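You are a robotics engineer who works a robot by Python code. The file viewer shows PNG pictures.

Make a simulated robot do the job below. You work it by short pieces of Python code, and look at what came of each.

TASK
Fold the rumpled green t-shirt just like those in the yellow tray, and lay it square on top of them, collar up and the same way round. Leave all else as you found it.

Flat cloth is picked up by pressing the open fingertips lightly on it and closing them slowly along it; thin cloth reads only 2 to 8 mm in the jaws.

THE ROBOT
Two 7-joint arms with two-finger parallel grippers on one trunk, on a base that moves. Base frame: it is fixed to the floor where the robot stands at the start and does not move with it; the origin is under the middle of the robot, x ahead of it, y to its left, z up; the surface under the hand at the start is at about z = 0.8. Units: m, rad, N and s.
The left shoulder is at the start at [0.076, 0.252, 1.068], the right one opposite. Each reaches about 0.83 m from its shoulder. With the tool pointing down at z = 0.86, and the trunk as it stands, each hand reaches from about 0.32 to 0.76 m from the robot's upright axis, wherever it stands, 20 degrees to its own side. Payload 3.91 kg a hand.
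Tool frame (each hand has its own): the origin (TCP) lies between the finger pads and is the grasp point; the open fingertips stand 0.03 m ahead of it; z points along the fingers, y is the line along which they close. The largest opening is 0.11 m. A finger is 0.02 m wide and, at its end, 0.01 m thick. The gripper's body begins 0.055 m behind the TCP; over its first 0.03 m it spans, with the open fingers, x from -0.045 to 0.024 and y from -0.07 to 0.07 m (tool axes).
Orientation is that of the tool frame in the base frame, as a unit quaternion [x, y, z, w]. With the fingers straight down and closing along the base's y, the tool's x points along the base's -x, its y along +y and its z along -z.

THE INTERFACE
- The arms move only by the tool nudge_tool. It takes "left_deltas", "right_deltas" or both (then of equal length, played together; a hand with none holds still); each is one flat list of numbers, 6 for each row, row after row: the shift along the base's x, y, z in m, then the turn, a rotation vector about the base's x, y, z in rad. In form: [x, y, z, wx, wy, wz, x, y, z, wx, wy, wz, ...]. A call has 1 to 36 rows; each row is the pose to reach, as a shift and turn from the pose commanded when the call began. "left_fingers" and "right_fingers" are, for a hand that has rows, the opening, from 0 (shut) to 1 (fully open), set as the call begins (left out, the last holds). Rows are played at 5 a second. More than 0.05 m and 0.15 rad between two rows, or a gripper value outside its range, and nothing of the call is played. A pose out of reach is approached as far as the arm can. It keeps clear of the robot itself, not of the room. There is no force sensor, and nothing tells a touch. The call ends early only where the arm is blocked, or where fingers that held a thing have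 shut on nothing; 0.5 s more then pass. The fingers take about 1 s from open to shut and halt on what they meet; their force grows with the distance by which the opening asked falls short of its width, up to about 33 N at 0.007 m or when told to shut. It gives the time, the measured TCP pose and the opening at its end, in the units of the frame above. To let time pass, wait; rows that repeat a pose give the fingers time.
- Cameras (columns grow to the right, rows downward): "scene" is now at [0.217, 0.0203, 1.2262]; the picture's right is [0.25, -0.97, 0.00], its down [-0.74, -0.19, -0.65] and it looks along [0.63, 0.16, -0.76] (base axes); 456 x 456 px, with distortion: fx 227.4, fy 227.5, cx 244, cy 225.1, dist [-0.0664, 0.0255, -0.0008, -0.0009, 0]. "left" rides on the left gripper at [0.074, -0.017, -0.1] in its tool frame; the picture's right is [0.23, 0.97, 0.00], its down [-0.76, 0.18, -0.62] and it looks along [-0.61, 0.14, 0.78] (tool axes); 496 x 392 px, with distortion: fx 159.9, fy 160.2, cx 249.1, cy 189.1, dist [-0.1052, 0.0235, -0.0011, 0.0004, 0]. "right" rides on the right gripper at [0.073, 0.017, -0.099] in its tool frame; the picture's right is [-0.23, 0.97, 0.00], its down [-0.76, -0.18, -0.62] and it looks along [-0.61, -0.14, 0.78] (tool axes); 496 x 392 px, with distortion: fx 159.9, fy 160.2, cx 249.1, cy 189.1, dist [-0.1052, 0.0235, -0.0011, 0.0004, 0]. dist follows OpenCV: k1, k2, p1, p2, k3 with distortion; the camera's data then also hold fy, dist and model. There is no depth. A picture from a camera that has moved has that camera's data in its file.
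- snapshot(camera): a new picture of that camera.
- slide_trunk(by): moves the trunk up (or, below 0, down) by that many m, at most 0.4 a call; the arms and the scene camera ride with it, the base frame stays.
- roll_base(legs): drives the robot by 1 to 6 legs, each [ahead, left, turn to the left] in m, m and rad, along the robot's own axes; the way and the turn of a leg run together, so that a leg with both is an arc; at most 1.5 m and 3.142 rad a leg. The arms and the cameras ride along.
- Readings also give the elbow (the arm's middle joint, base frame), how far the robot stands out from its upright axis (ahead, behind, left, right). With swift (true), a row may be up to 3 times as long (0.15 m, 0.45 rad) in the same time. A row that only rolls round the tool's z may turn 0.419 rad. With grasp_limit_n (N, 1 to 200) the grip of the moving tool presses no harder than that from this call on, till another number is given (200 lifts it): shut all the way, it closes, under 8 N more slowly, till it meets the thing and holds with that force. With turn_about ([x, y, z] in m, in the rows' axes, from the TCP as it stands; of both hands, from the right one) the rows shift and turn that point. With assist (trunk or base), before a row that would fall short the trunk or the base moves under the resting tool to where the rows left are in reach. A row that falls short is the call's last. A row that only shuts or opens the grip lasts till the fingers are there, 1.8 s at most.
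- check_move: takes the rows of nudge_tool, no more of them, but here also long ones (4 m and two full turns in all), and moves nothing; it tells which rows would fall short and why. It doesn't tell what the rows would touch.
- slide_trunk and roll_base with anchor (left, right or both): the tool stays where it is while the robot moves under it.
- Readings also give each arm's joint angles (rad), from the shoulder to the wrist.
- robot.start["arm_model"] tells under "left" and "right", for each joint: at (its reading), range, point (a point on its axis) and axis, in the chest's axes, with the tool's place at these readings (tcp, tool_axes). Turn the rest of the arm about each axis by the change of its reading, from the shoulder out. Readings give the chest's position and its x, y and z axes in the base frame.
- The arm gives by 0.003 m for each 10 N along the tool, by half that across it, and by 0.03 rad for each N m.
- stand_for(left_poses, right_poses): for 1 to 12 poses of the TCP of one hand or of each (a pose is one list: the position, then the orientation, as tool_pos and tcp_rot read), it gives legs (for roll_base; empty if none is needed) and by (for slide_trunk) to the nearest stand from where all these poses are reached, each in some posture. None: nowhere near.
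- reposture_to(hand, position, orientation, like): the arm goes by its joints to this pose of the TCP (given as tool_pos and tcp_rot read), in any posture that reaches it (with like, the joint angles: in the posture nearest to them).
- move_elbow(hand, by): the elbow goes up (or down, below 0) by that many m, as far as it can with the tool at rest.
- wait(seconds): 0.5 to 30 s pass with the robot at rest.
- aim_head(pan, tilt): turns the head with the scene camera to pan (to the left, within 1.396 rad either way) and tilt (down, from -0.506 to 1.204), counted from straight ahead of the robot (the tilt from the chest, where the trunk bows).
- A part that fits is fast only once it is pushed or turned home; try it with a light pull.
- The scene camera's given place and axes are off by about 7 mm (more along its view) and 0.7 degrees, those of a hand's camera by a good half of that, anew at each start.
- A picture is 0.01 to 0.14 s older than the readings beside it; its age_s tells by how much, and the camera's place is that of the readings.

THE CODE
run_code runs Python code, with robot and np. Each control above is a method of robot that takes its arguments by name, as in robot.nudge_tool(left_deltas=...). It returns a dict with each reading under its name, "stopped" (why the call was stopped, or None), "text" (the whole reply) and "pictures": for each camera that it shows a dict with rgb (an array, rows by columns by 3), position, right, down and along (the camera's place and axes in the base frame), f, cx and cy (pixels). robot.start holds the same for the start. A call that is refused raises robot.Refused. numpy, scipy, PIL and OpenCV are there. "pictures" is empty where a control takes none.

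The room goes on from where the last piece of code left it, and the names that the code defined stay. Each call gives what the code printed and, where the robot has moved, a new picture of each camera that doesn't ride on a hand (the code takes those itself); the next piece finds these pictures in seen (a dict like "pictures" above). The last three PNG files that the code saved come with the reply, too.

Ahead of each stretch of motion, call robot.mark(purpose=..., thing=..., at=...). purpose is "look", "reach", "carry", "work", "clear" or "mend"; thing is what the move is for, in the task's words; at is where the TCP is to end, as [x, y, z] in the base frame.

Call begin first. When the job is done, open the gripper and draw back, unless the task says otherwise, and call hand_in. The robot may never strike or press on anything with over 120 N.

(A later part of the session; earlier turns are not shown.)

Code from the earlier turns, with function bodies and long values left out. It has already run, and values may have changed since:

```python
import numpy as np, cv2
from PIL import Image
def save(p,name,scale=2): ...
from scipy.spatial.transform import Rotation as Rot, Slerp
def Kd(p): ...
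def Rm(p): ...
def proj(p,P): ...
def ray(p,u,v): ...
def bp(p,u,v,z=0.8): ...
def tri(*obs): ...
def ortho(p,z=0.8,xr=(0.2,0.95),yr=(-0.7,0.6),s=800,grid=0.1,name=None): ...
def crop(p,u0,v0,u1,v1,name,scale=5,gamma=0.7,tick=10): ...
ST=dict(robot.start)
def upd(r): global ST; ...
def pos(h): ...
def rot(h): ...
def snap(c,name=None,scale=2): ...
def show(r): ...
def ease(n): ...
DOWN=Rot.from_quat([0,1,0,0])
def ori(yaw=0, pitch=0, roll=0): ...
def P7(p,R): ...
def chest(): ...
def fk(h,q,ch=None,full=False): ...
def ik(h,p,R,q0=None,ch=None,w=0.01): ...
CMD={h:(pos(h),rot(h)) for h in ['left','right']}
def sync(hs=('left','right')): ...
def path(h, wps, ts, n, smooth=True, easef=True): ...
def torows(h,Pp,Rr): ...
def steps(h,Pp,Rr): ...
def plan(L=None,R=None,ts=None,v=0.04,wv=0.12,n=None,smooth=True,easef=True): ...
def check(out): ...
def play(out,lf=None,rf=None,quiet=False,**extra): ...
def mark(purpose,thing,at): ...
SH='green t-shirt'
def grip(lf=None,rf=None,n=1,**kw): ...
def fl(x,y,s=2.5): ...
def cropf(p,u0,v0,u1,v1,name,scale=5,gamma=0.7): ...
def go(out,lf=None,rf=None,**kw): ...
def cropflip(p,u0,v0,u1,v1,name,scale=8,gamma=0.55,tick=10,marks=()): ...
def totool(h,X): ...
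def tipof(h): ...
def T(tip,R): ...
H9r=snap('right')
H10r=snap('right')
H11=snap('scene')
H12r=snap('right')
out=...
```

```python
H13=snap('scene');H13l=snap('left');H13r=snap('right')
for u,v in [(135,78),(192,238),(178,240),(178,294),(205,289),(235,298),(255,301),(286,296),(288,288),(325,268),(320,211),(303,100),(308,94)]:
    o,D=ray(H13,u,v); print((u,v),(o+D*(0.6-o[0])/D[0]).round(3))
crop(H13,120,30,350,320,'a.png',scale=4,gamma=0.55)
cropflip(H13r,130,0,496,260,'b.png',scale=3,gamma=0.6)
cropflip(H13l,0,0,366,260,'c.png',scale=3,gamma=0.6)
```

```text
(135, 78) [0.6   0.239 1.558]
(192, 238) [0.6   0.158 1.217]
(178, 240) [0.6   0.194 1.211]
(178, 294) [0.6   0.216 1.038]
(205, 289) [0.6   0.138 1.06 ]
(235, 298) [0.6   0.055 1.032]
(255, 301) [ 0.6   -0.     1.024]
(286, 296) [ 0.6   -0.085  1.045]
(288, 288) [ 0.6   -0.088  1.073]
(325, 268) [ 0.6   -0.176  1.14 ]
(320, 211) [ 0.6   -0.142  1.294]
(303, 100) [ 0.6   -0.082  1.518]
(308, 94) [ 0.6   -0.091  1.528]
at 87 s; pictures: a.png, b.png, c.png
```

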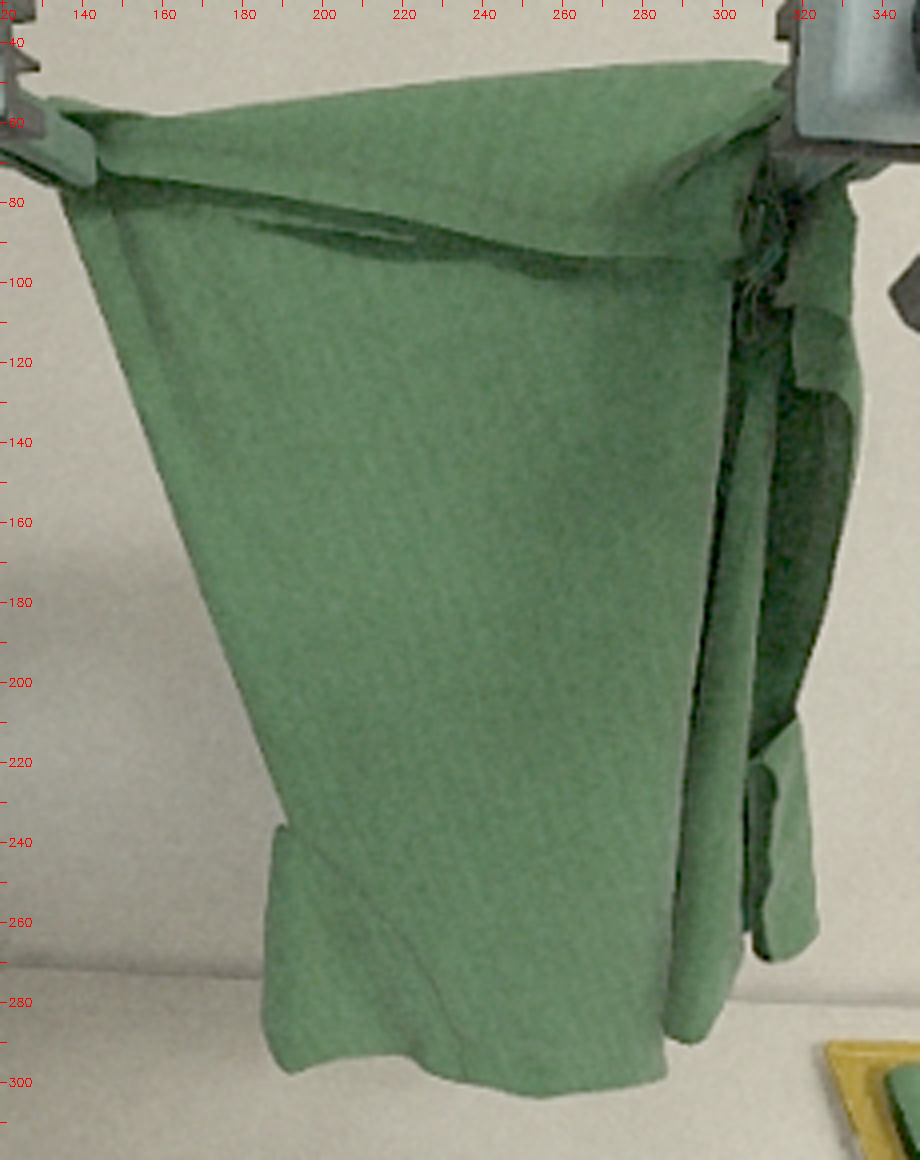

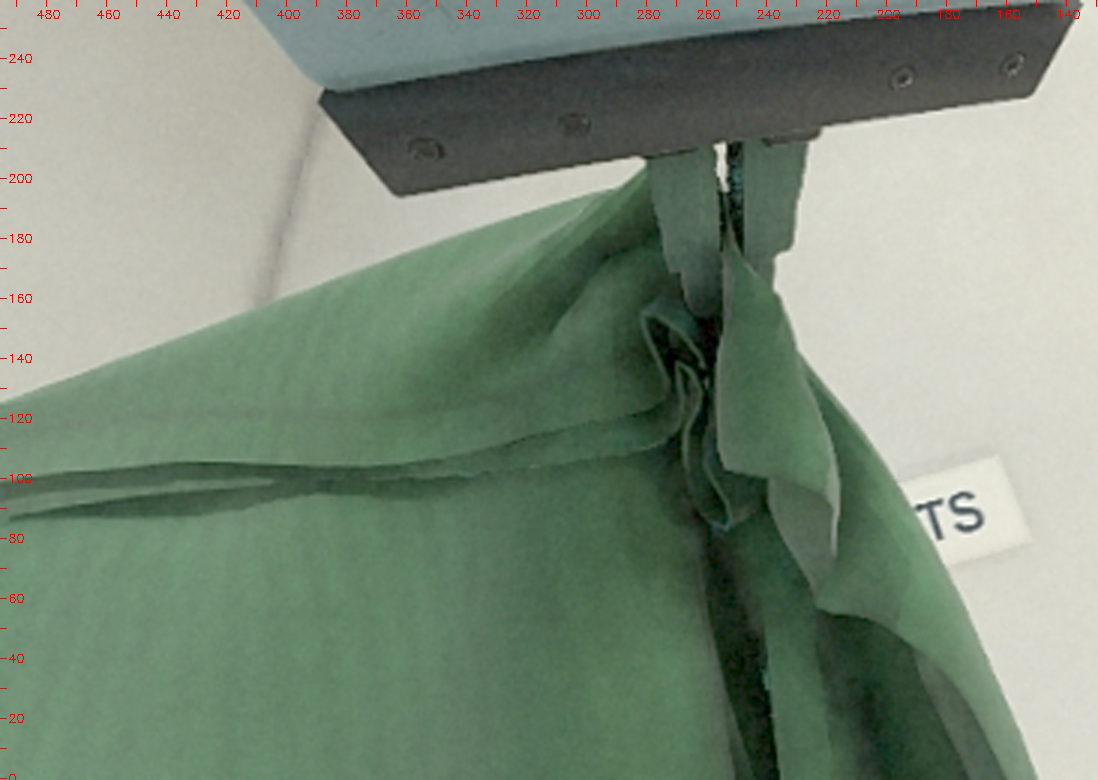

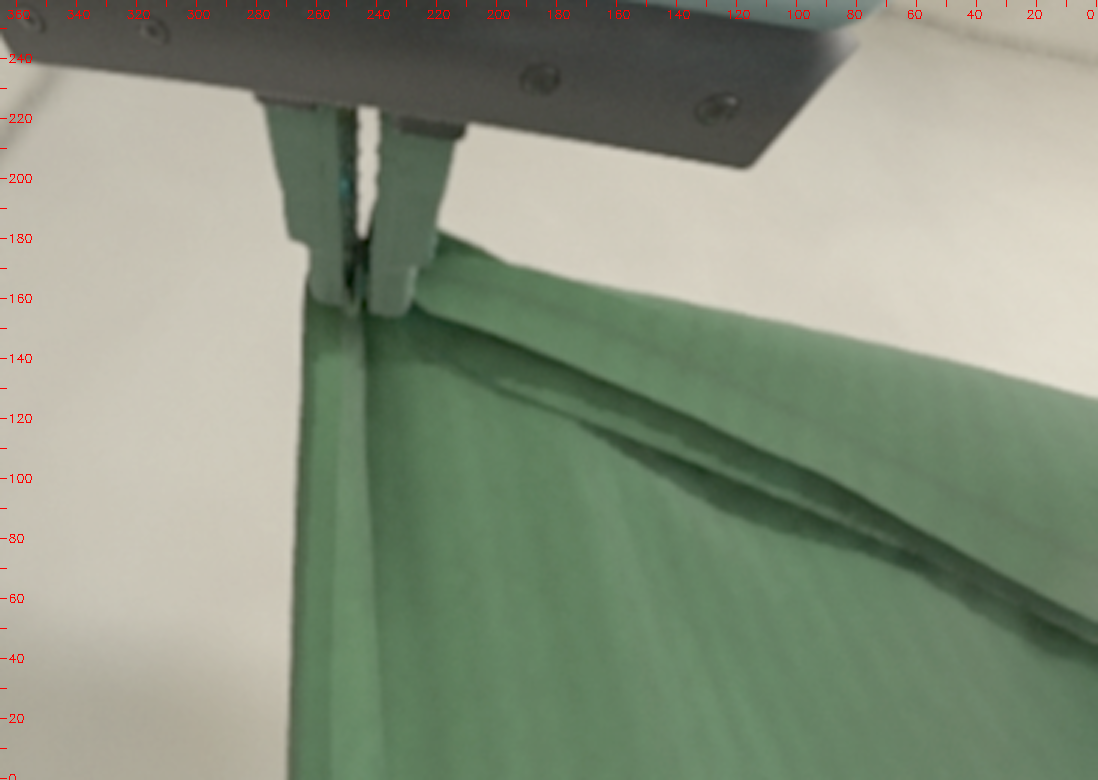

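```python
mark('look','table edge and trunk',pos('right'))
r=upd(robot.aim_head(pan=0.0,tilt=1.1))
G1=snap('scene'); print(G1['position'],G1['along'])
crop(G1,0,150,456,456,'a.png',scale=2.4,gamma=0.5,tick=20) if False else None
a=(255*(G1['rgb']/255.)**0.5).astype(np.uint8); save(a,'a.png',2.2)
ortho(G1,xr=(-0.1,1.05),yr=(-0.85,0.8),s=600,name='b.png')
```

```text
[0.0785 0.     1.4143] [ 0.4548  0.     -0.8906]
at 88 s; pictures: scene, a.png, b.png
```

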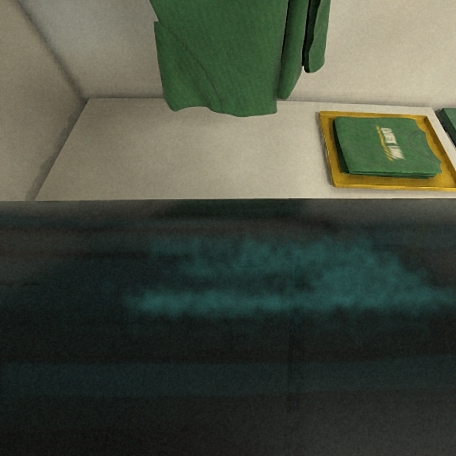

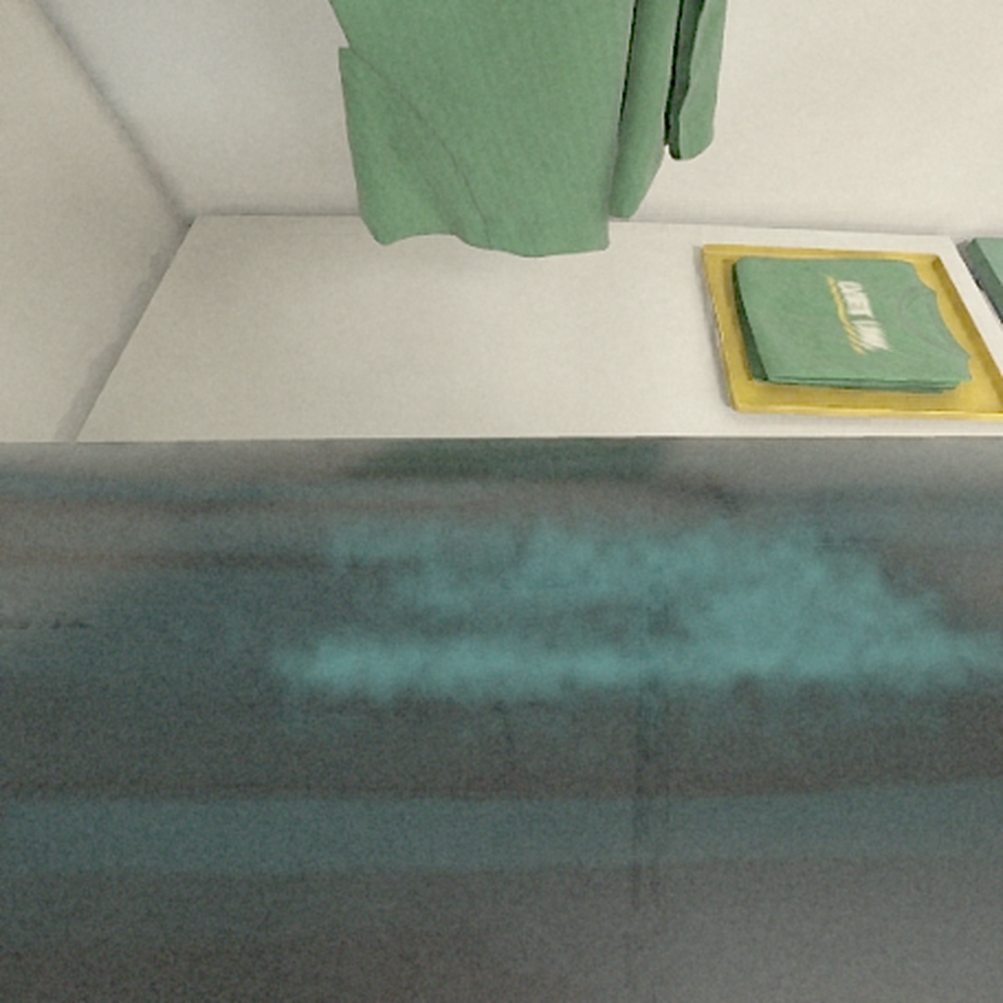

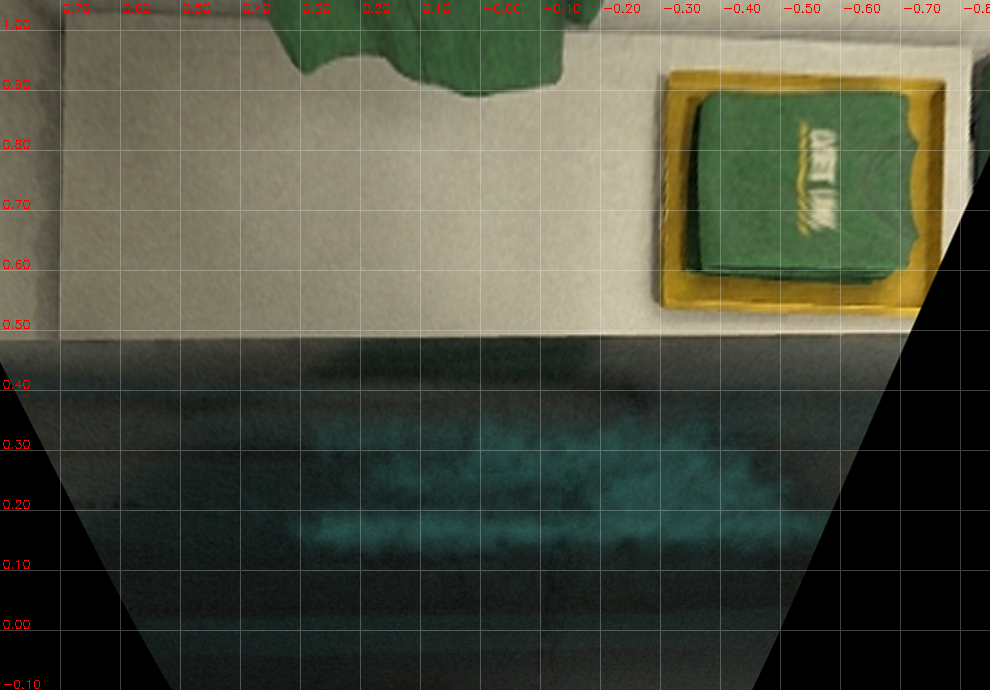

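```python
def pair(M,th,d):
    u=np.array([np.sin(np.radians(th)),np.cos(np.radians(th)),0]); M=np.array(M,float)
    return M+u*d/2,M-u*d/2
D=0.33
seq=[([0.53,0.26,1.40],30,ori(-15,70),ori(10,65)),
     ([0.525,0.25,1.30],40,ori(-20,60),ori(10,55)),
     ([0.54,0.12,1.17],50,ori(-28,50),ori(0,40)),
     ([0.55,-0.03,1.02],58,ori(-35,48),ori(-10,25)),
     ([0.55,-0.13,0.87],62,ori(-35,48),ori(-15,15))]
L=[];Rr=[]
for M,th,a,b in seq:
    l,r_=pair(M,th,D);L.append(T(l,a));Rr.append(T(r_,b));print(l.round(3),r_.round(3))
out=plan(L=L,R=Rr,v=0.03); check(out)
```

```text
[0.612 0.403 1.4  ] [0.448 0.117 1.4  ]
[0.631 0.376 1.3  ] [0.419 0.124 1.3  ]
[0.666 0.226 1.17 ] [0.414 0.014 1.17 ]
[0.69  0.057 1.02 ] [ 0.41  -0.117  1.02 ]
[ 0.696 -0.053  0.87 ] [ 0.404 -0.207  0.87 ]
check: 40 rows; right hand would fall short: row 7, 8, 9, 10, 11, 12, 13, 14, 15, 16, 17, 18, 19, 20 (row 7: the arm would meet the robot's body; short by 0.037 m and 0.035 rad; another posture of the arm reaches the last pose; with assist the robot looks for a place from which the rows are in reach)
at 88 s; pictures: scene
```

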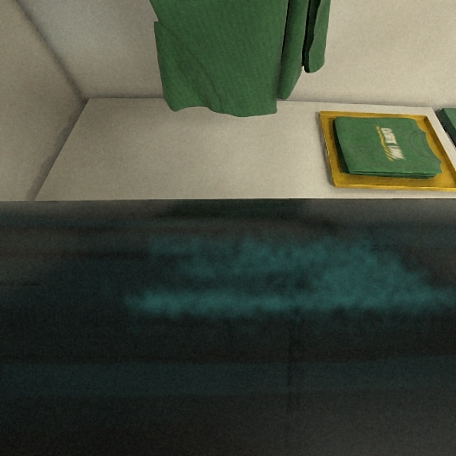

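```python
seq=[([0.56,0.24,1.40],28,ori(-15,70),ori(35,70)),
     ([0.545,0.23,1.30],38,ori(-20,62),ori(40,62)),
     ([0.55,0.10,1.17],50,ori(-28,52),ori(28,45)),
     ([0.555,-0.04,1.02],58,ori(-35,50),ori(10,28)),
     ([0.55,-0.13,0.86],62,ori(-35,48),ori(-5,18))]
L=[];Rr=[]
for M,th,a,b in seq:
    l,r_=pair(M,th,D);L.append(T(l,a));Rr.append(T(r_,b));print(l.round(3),r_.round(3))
out=plan(L=L,R=Rr,v=0.034); check(out)
```

```text
[0.637 0.386 1.4  ] [0.483 0.094 1.4  ]
[0.647 0.36  1.3  ] [0.443 0.1   1.3  ]
[0.676 0.206 1.17 ] [ 0.424 -0.006  1.17 ]
[0.695 0.047 1.02 ] [ 0.415 -0.127  1.02 ]
[ 0.696 -0.053  0.86 ] [ 0.404 -0.207  0.86 ]
check: 34 rows; every row is in reach
at 88 s; pictures: scene
```

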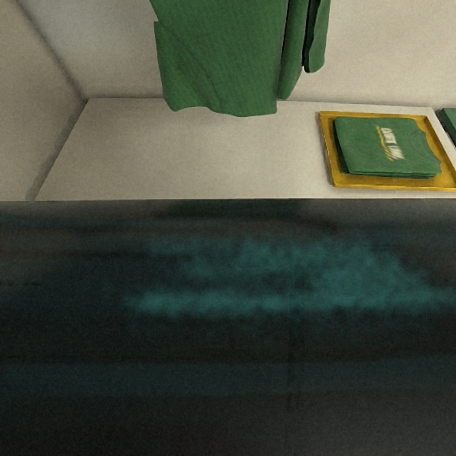

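```python
seq=[([0.56,0.27,1.39],30,ori(-15,70),ori(38,70)),
     ([0.55,0.22,1.315],40,ori(-20,62),ori(40,62)),
     ([0.55,0.09,1.19],50,ori(-28,52),ori(28,45)),
     ([0.555,-0.05,1.05],58,ori(-35,50),ori(10,28)),
     ([0.545,-0.15,0.85],60,ori(-35,46),ori(-5,18))]
L=[];Rr=[]
for M,th,a,b in seq:
    l,r_=pair(M,th,D);L.append(T(l,a));Rr.append(T(r_,b))
out=plan(L=L,R=Rr,v=0.036); t=check(out)
if 'every row' in t:
    mark('work',SH+': lay it out face down',out['left'][0][-1])
    upd(robot.aim_head(pan=0.15,tilt=0.85))
    r=play(out)
    J1=snap('scene','a.png',2.2);J1l=snap('left');J1r=snap('right')
    Image.fromarray(np.hstack([J1l['rgb'][::-1,::-1],J1r['rgb'][::-1,::-1]])).save('b.png')
```

```text
check: 35 rows; every row is in reach
t 97.8 stopped None
left [ 0.6632 -0.0537  0.874 ] w 0.0044 z [ 0.59 -0.41 -0.69] y [ 0.57  0.82 -0.  ] q [ 1.19 -0.3  -0.64  0.2   0.7  -0.47 -0.36] elb [0.29 0.14 1.12]
right [ 0.3925 -0.232   0.879 ] w 0.0043 z [ 0.31 -0.03 -0.95] y [ 0.09  1.   -0.  ] q [ 1.66  0.79 -2.18  2.05 -2.32  1.02 -1.49] elb [ 0.25 -0.47  1.23]
chest [-0.0147, -0.0001, 1.2607] base [0.0027, -0.0014, -0.001]
at 98 s; pictures: scene, a.png, b.png
```

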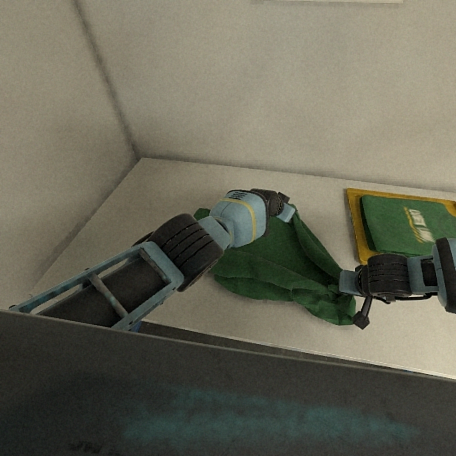

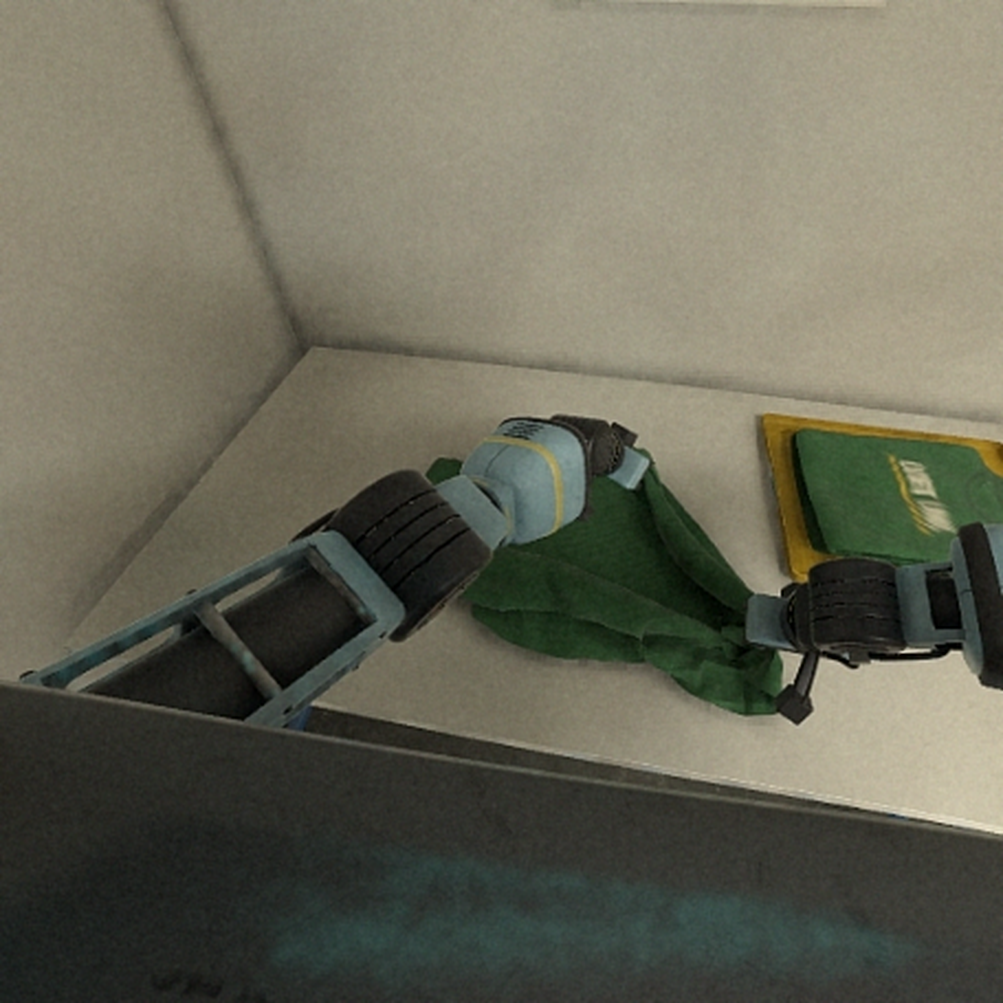

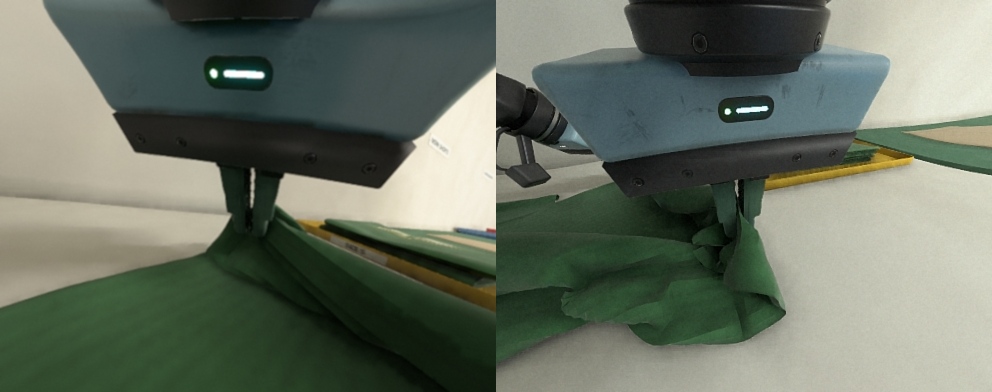

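```python
mark('clear',SH,[0.55,0.40,1.0])
r=grip(lf=0.45,rf=0.45,n=2)
out=plan(L=[([0.63,-0.03,0.96],ori(-30,42)),([0.52,0.44,1.12],ori(20,15))],R=[([0.39,-0.24,0.96],ori(-5,18)),([0.52,-0.30,1.12],ori(-20,15))],v=0.04)
r=go(out)
r=upd(robot.slide_trunk(by=-0.13)); show(r); sync(); print(r['chest axes'])
J2=snap('scene','a.png',2.2); print(J2['position'],J2['along'],ST['head pan, tilt'])
ortho(J2,z=0.805,xr=(0.25,0.9),yr=(-0.35,0.55),s=1200,name='b.png')
```

```text
t 99.3 widths 0.0495 0.0496 None
check: 18 rows; every row is in reach
t 103.5 stopped None
left [0.5145 0.4409 1.123 ] w 0.0495 z [ 0.24  0.08 -0.97] y [-0.34  0.94 -0.01] q [ 1.22  0.96 -0.7   1.56  1.08 -1.82  0.71] elb [0.2  0.51 1.18]
right [ 0.5194 -0.2999  1.1205] w 0.0496 z [ 0.25 -0.09 -0.97] y [ 0.34  0.94 -0.  ] q [ 2.09  0.83 -1.98  1.68 -1.57  1.32 -1.96] elb [ 0.24 -0.48  1.34]
chest [-0.015, 0.0002, 1.2609] base [0.0027, -0.0014, -0.001]
t 105.7 stopped None
left [0.5146 0.4403 0.9945] w 0.0495 z [ 0.24  0.09 -0.97] y [-0.35  0.94  0.  ] q [ 1.32  0.97 -0.34  1.82  1.04 -2.02  0.74] elb [0.23 0.52 1.  ]
right [ 0.519  -0.3005  0.9918] w 0.0496 z [ 0.25 -0.09 -0.96] y [ 0.34  0.94 -0.  ] q [ 1.96  0.98 -1.25  1.95 -1.81  1.73 -1.88] elb [ 0.28 -0.51  1.1 ]
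chest [0.05, 0.0, 1.1268] base [0.0027, -0.0014, -0.001]
[[0.8793, 0.0, -0.4762], [0.0, 1.0, 0.0], [0.4762, 0.0, 0.8793]]
[0.2041 0.0126 1.2805] [ 0.6518  0.0997 -0.7518] [0.152, 0.852]
at 106 s; pictures: scene, a.png, b.png
```

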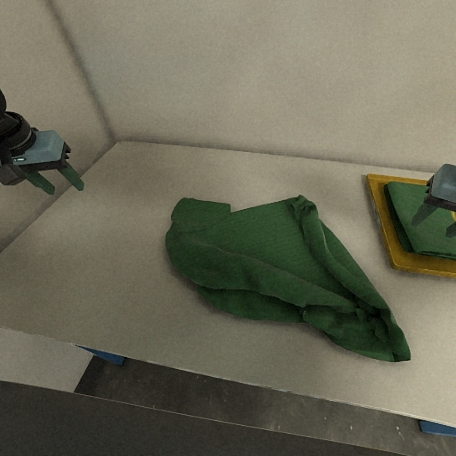

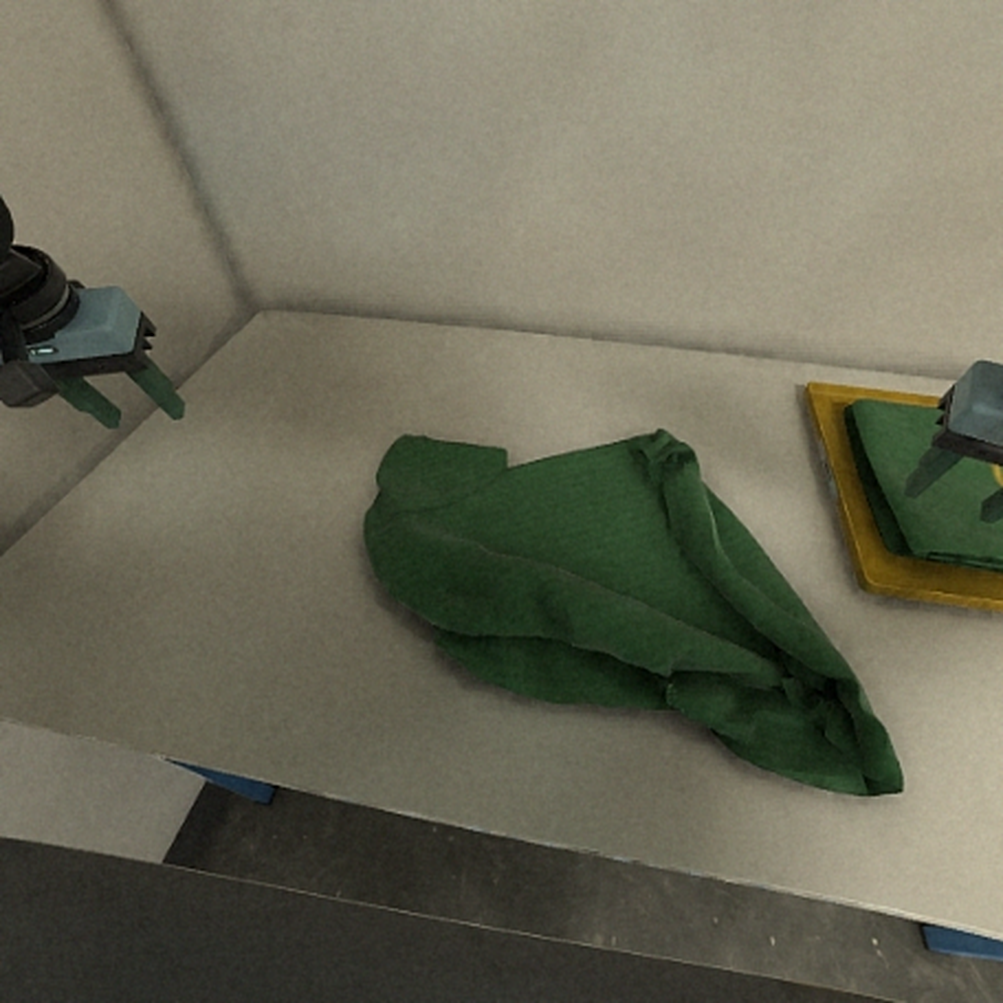

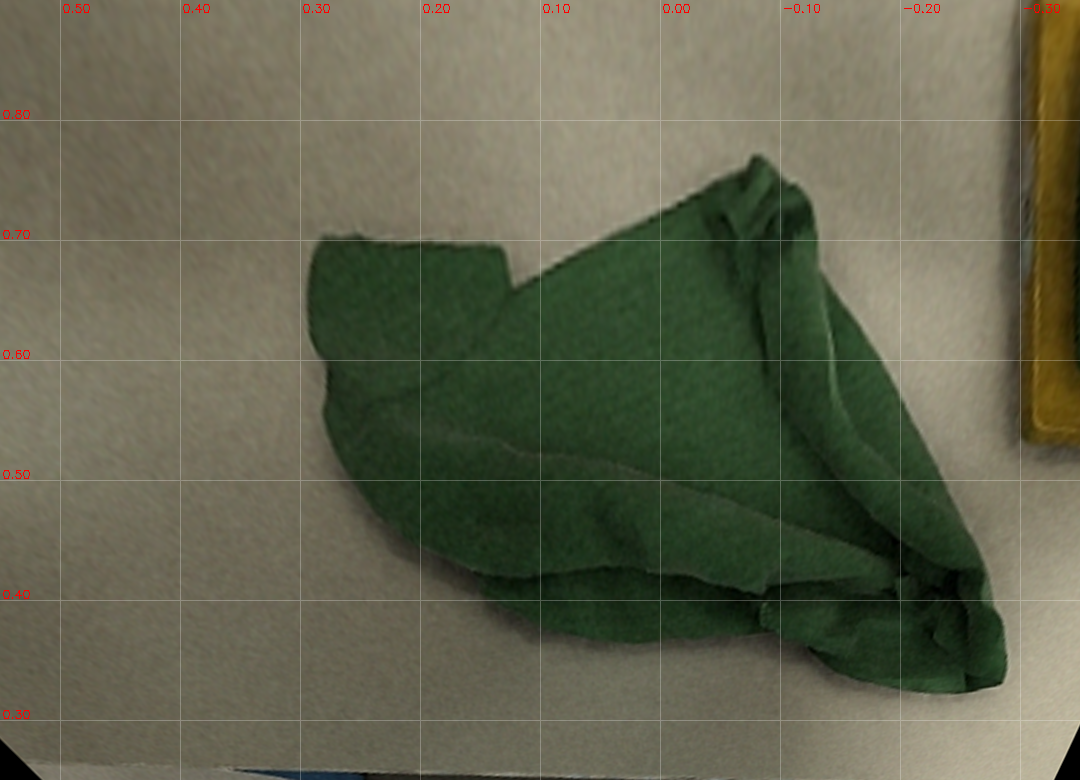

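```python
crop(J2,265,180,345,260,'a.png',scale=12,gamma=0.55)
J2r=snap('right');J2l=snap('left')
save(np.ascontiguousarray(J2r['rgb'][::-1,::-1]),'b.png',2.2);save(np.ascontiguousarray(J2l['rgb'][::-1,::-1]),'c.png',2.2)
```

```text
at 106 s; pictures: a.png, b.png, c.png
```

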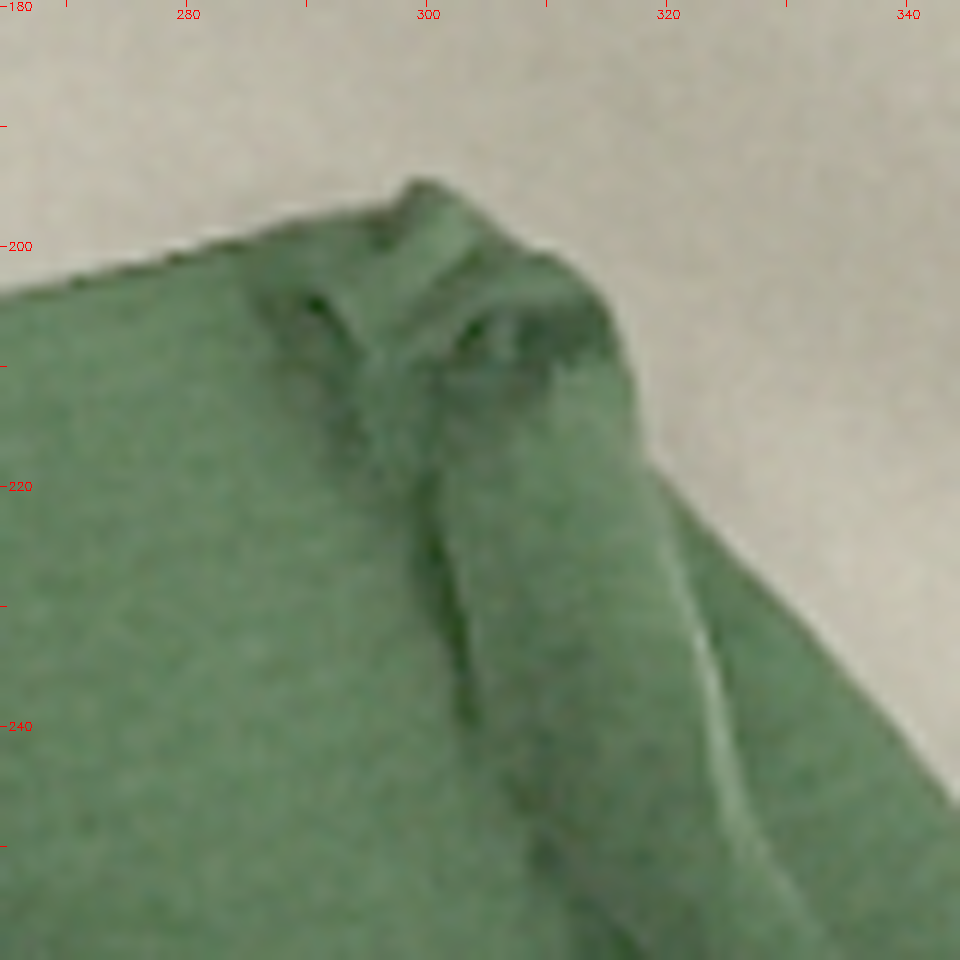

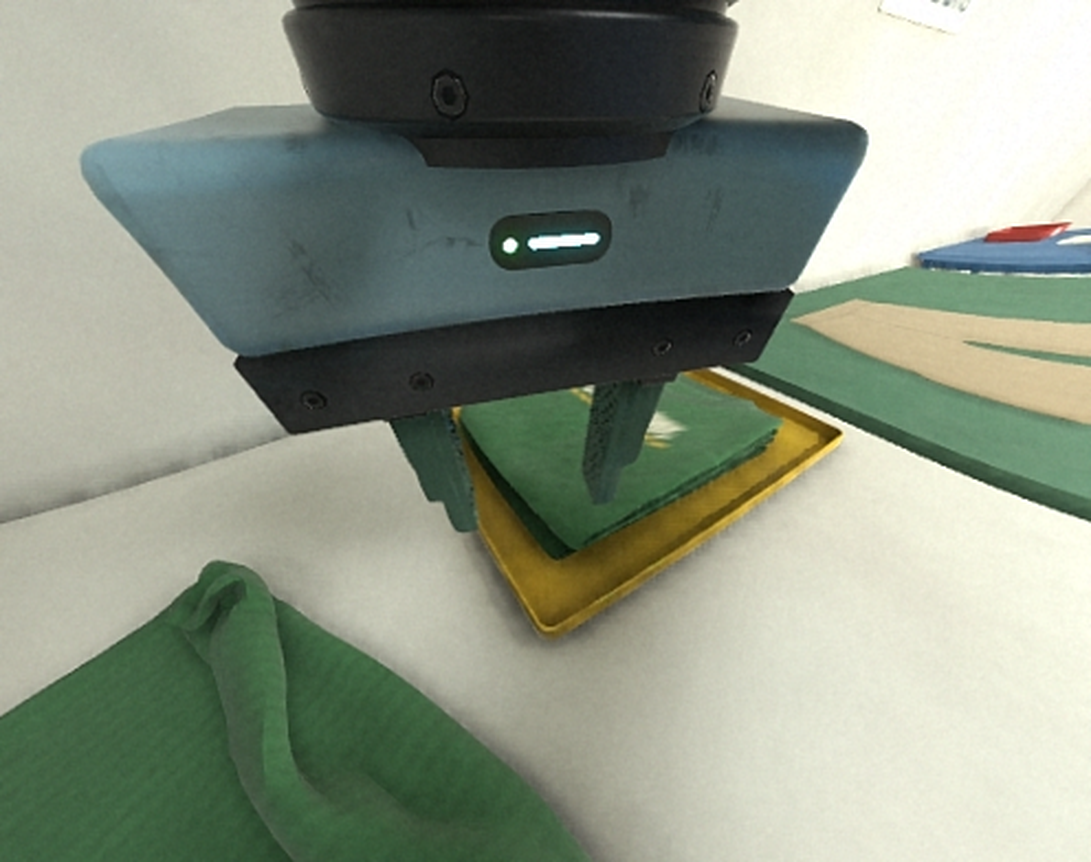

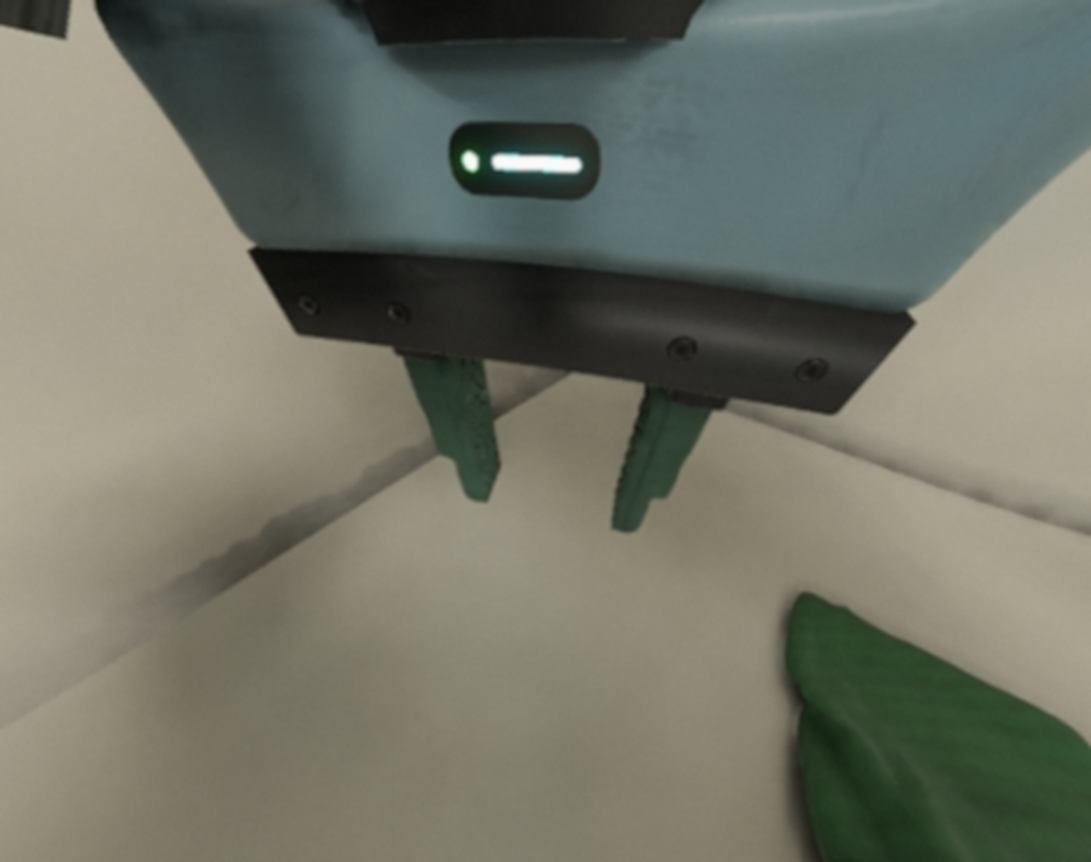

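```python
def ori2(az,tilt_az=0,tilt=0):
    # fingers down, turned by az about z (0: closing along y, camera toward the robot), then tipped by tilt toward the azimuth tilt_az
    ax=np.array([np.sin(np.radians(tilt_az)),-np.cos(np.radians(tilt_az)),0])
    return Rot.from_rotvec(ax*np.radians(tilt))*Rot.from_euler('z',az,degrees=True)*DOWN
for azl,azr,tl in [(110,-65,25),(100,-65,20),(-70,-65,25)]:
    out=plan(L=[T([0.632,0.272,0.89],ori2(azl)),T([0.635,0.272,0.80],ori2(azl))],R=[T([0.71,-0.09,0.90],ori2(azr,20,tl)),T([0.735,-0.085,0.80],ori2(azr,20,tl))]); check(out)
```

```text
check: 18 rows; every row is in reach
check: 16 rows; every row is in reach
check: 18 rows; every row is in reach
at 106 s; pictures: scene
```

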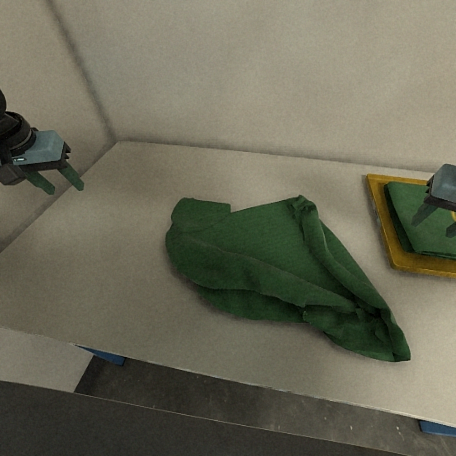

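```python
out=plan(L=[T([0.632,0.272,0.875],ori2(-72))],R=[T([0.715,-0.09,0.89],ori2(-65,20,25))])
mark('reach',SH+': far sleeve and hem corner',[0.635,0.272,0.83])
r=go(out,lf=0.4,rf=0.55)
K1l=snap('left');K1r=snap('right')
cropflip(K1r,150,50,350,215,'a.png',scale=5,gamma=0.6)
cropflip(K1l,130,30,370,215,'b.png',scale=4,gamma=0.6,marks=[[0.635,0.272,0.803]])
```

```text
check: 15 rows; every row is in reach
t 109.2 stopped None
left [0.6328 0.2724 0.9041] w 0.0435 z [-0.01 -0.   -1.  ] y [ 0.95  0.31 -0.01] q [ 1.74  0.52 -1.    1.17  1.15 -1.81 -0.74] elb [0.36 0.4  1.03]
right [ 0.7036 -0.0943  0.9163] w 0.0606 z [ 0.4   0.14 -0.91] y [0.82 0.39 0.42] q [ 1.85  0.27 -1.24  1.11 -2.07  1.31 -1.22] elb [ 0.39 -0.31  1.06]
chest [0.0501, -0.0002, 1.1268] base [0.0027, -0.0014, -0.001]
at 109 s; pictures: scene, a.png, b.png
```

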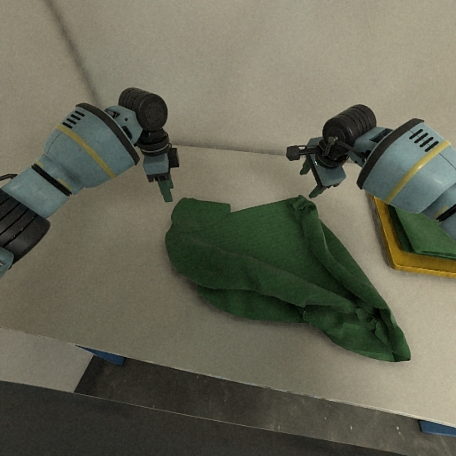

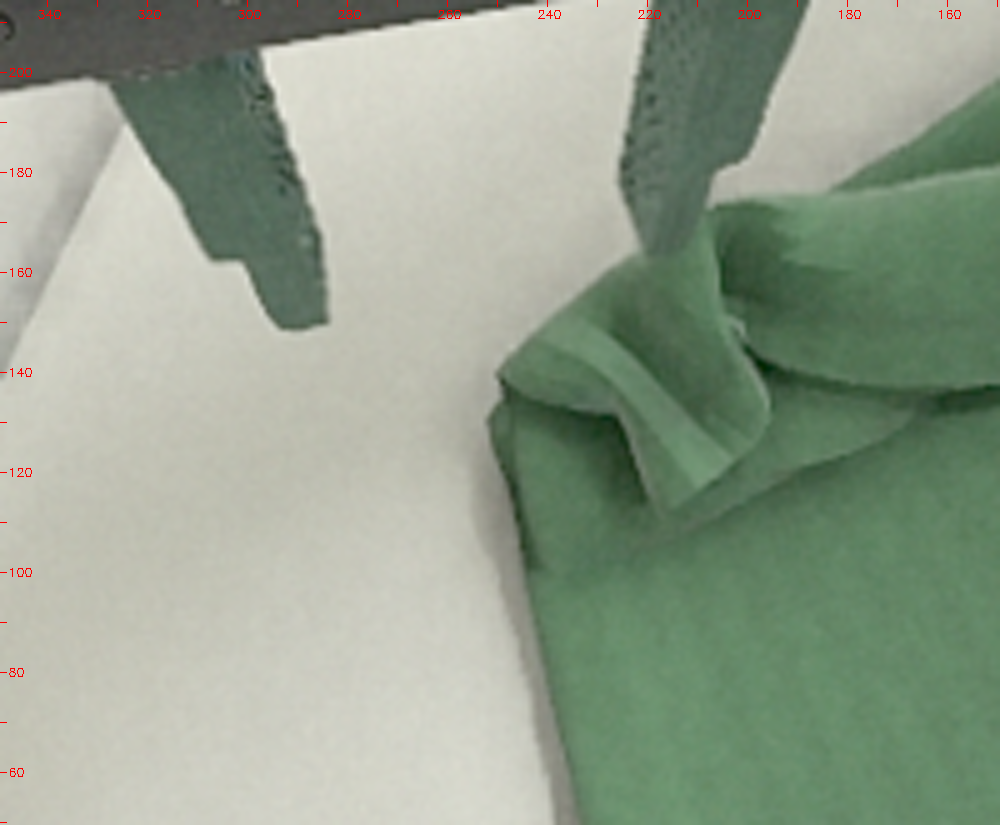

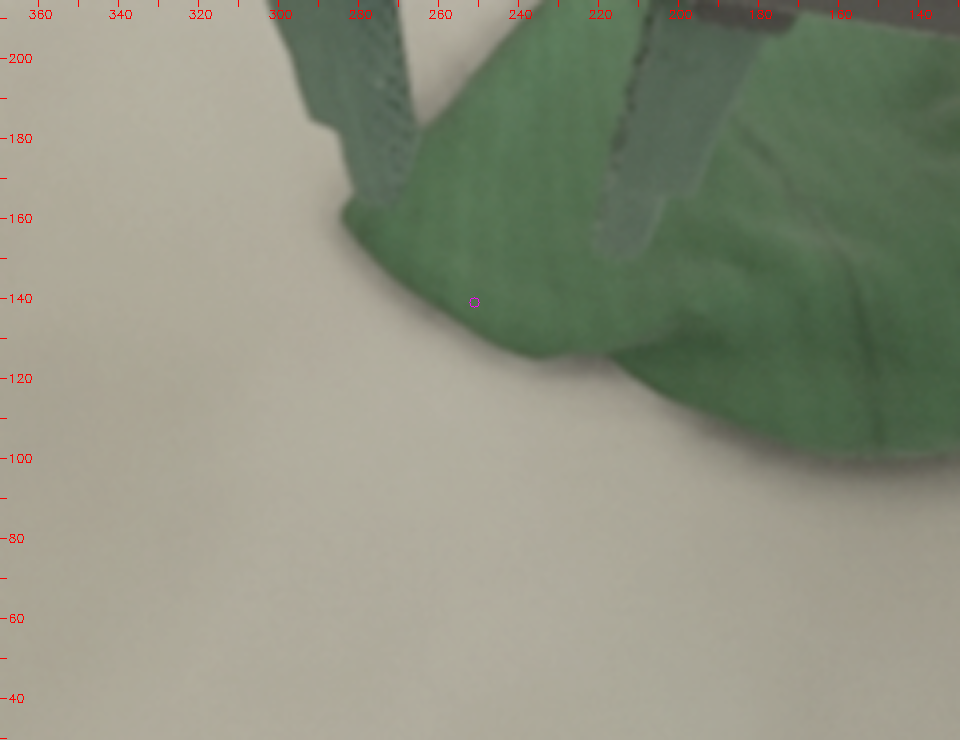

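```python
cropflip(J2r,370,85,430,150,'a.png',scale=14,gamma=0.55,tick=5)
cropflip(K1r,160,90,270,190,'b.png',scale=9,gamma=0.55,tick=5)
for nm,uv in [('corner',(218,110)),('farfold',(250,140)),('mid',(226,131)),('hem',(197,133)),('hem2',(207,172))]:
    o,D=ray(K1r,*uv)
    print(nm)
    for z in (0.80,0.81,0.82,0.83,0.84,0.85):
        X=o+D*(z-o[2])/D[2]; print('  ',X.round(3),proj(J2,X)[0].round(1),proj(J2r,X)[0].round(1))
```

```text
corner
   [ 0.706 -0.055  0.8  ] [291.6 208.9] [406.4 105.5]
   [ 0.703 -0.055  0.81 ] [291.8 207.2] [410.9 106.5]
   [ 0.701 -0.054  0.82 ] [292.  205.3] [415.7 107.6]
   [ 0.698 -0.053  0.83 ] [292.2 203.5] [420.8 108.8]
   [ 0.695 -0.052  0.84 ] [292.5 201.5] [426.3 110. ]
   [ 0.692 -0.051  0.85 ] [292.7 199.5] [432.3 111.2]
farfold
   [ 0.758 -0.091  0.8  ] [303.  198.7] [384.6 133.8]
   [ 0.753 -0.088  0.81 ] [302.9 197.4] [388.7 134.3]
   [ 0.747 -0.086  0.82 ] [302.7 196. ] [393.1 134.8]
   [ 0.742 -0.083  0.83 ] [302.5 194.5] [397.8 135.4]
   [ 0.737 -0.08   0.84 ] [302.3 193. ] [402.8 135.9]
   [ 0.732 -0.078  0.85 ] [302.1 191.5] [408.2 136.5]
mid
   [ 0.72 -0.08  0.8 ] [299.9 206.8] [391.2 117.7]
   [ 0.716 -0.078  0.81 ] [299.8 205.1] [395.6 118.5]
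   [ 0.713 -0.076  0.82 ] [299.7 203.4] [400.3 119.3]
   [ 0.709 -0.074  0.83 ] [299.7 201.6] [405.3 120.3]
   [ 0.706 -0.072  0.84 ] [299.6 199.7] [410.7 121.2]
   [ 0.702 -0.07   0.85 ] [299.5 197.8] [416.5 122.2]
hem
   [ 0.682 -0.085  0.8  ] [301.7 215.9] [390.  102.6]
   [ 0.68  -0.083  0.81 ] [301.6 213.8] [394.9 103.8]
   [ 0.678 -0.081  0.82 ] [301.4 211.7] [400.1 105. ]
   [ 0.677 -0.078  0.83 ] [301.3 209.5] [405.6 106.3]
   [ 0.675 -0.076  0.84 ] [301.1 207.3] [411.5 107.6]
   [ 0.673 -0.074  0.85 ] [301. 205.] [417.8 109.1]
hem2
   [ 0.697 -0.141  0.8  ] [320.4 214.2] [359.7 123.3]
   [ 0.695 -0.136  0.81 ] [319.6 212.3] [364.7 124. ]
   [ 0.692 -0.131  0.82 ] [318.8 210.2] [370.  124.8]
   [ 0.69  -0.126  0.83 ] [317.9 208.1] [375.7 125.6]
   [ 0.688 -0.121  0.84 ] [317.1 206. ] [381.6 126.5]
   [ 0.685 -0.116  0.85 ] [316.2 203.7] [388.  127.4]
at 109 s; pictures: a.png, b.png
```

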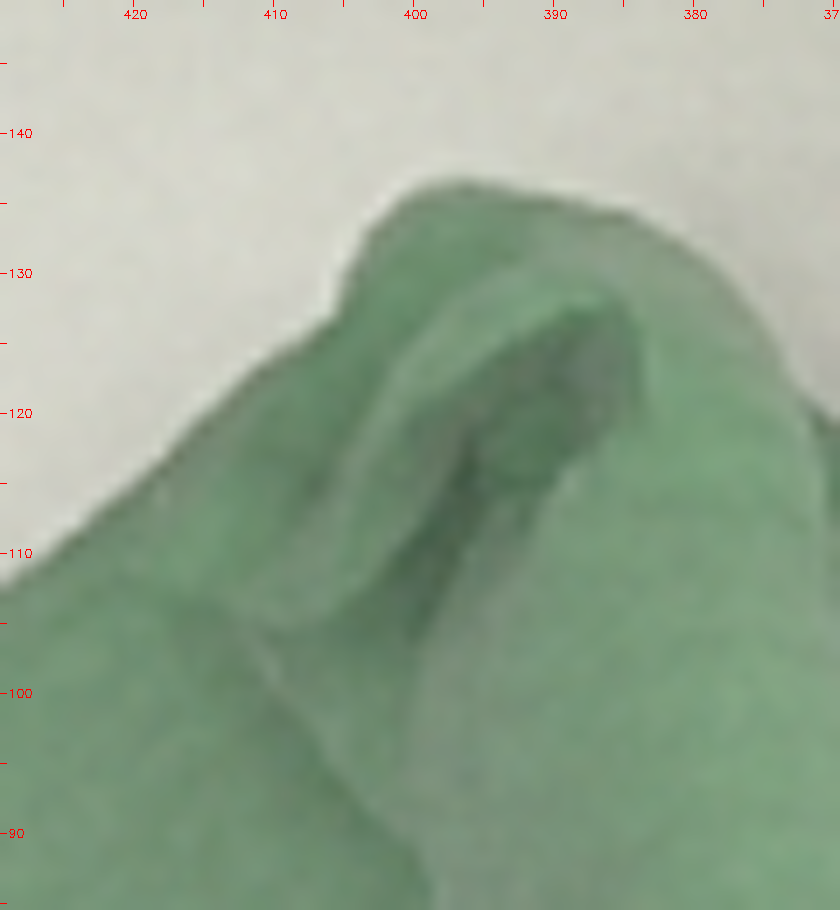

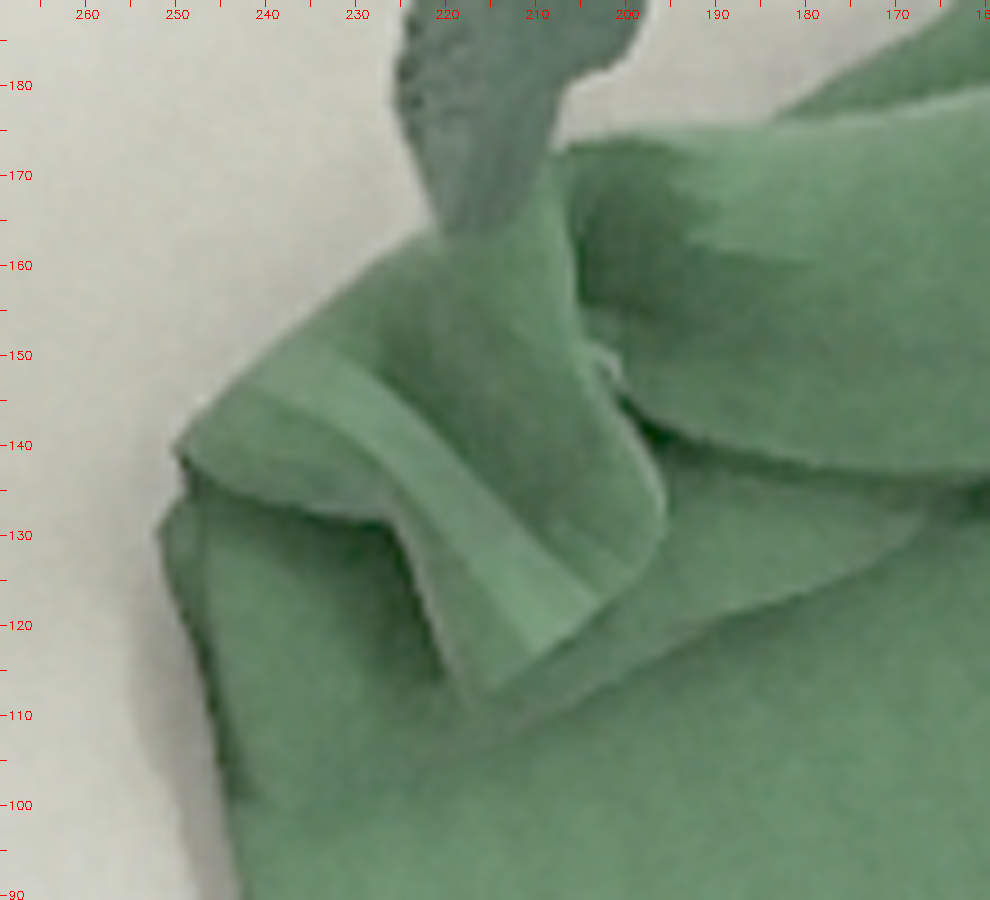

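```python
RA=ori2(-102,65,25)
out=plan(L=[T([0.630,0.267,0.799],ori2(-72))],R=[T([0.695,-0.078,0.838],RA)],v=0.02,wv=0.1)
r=go(out,rf=0.5)
print(CMD['left'][0],pos('left'))
K2l=snap('left');K2r=snap('right')
cropflip(K2r,170,90,330,215,'a.png',scale=6,gamma=0.6,marks=[[0.70,-0.054,0.82],[0.677,-0.078,0.83],[0.742,-0.083,0.83],[0.709,-0.074,0.83]])
cropflip(K2l,150,90,350,225,'b.png',scale=5,gamma=0.6)
```

```text
check: 9 rows; every row is in reach
t 111.4 stopped None
left [0.6304 0.2672 0.8306] w 0.0436 z [-0.01 -0.   -1.  ] y [ 0.95  0.31 -0.01] q [ 1.63  0.5  -1.02  1.13  1.09 -1.68 -0.76] elb [0.35 0.39 1.  ]
right [ 0.6898 -0.0895  0.8638] w 0.0546 z [ 0.18  0.38 -0.9 ] y [ 0.97 -0.23  0.1 ] q [ 1.72  0.24 -1.06  0.92 -1.86  1.31 -0.81] elb [ 0.38 -0.31  1.02]
chest [0.0496, -0.0001, 1.1269] base [0.0027, -0.0014, -0.001]
[0.63  0.267 0.829] [0.6304 0.2672 0.8306]
at 112 s; pictures: scene, a.png, b.png
```

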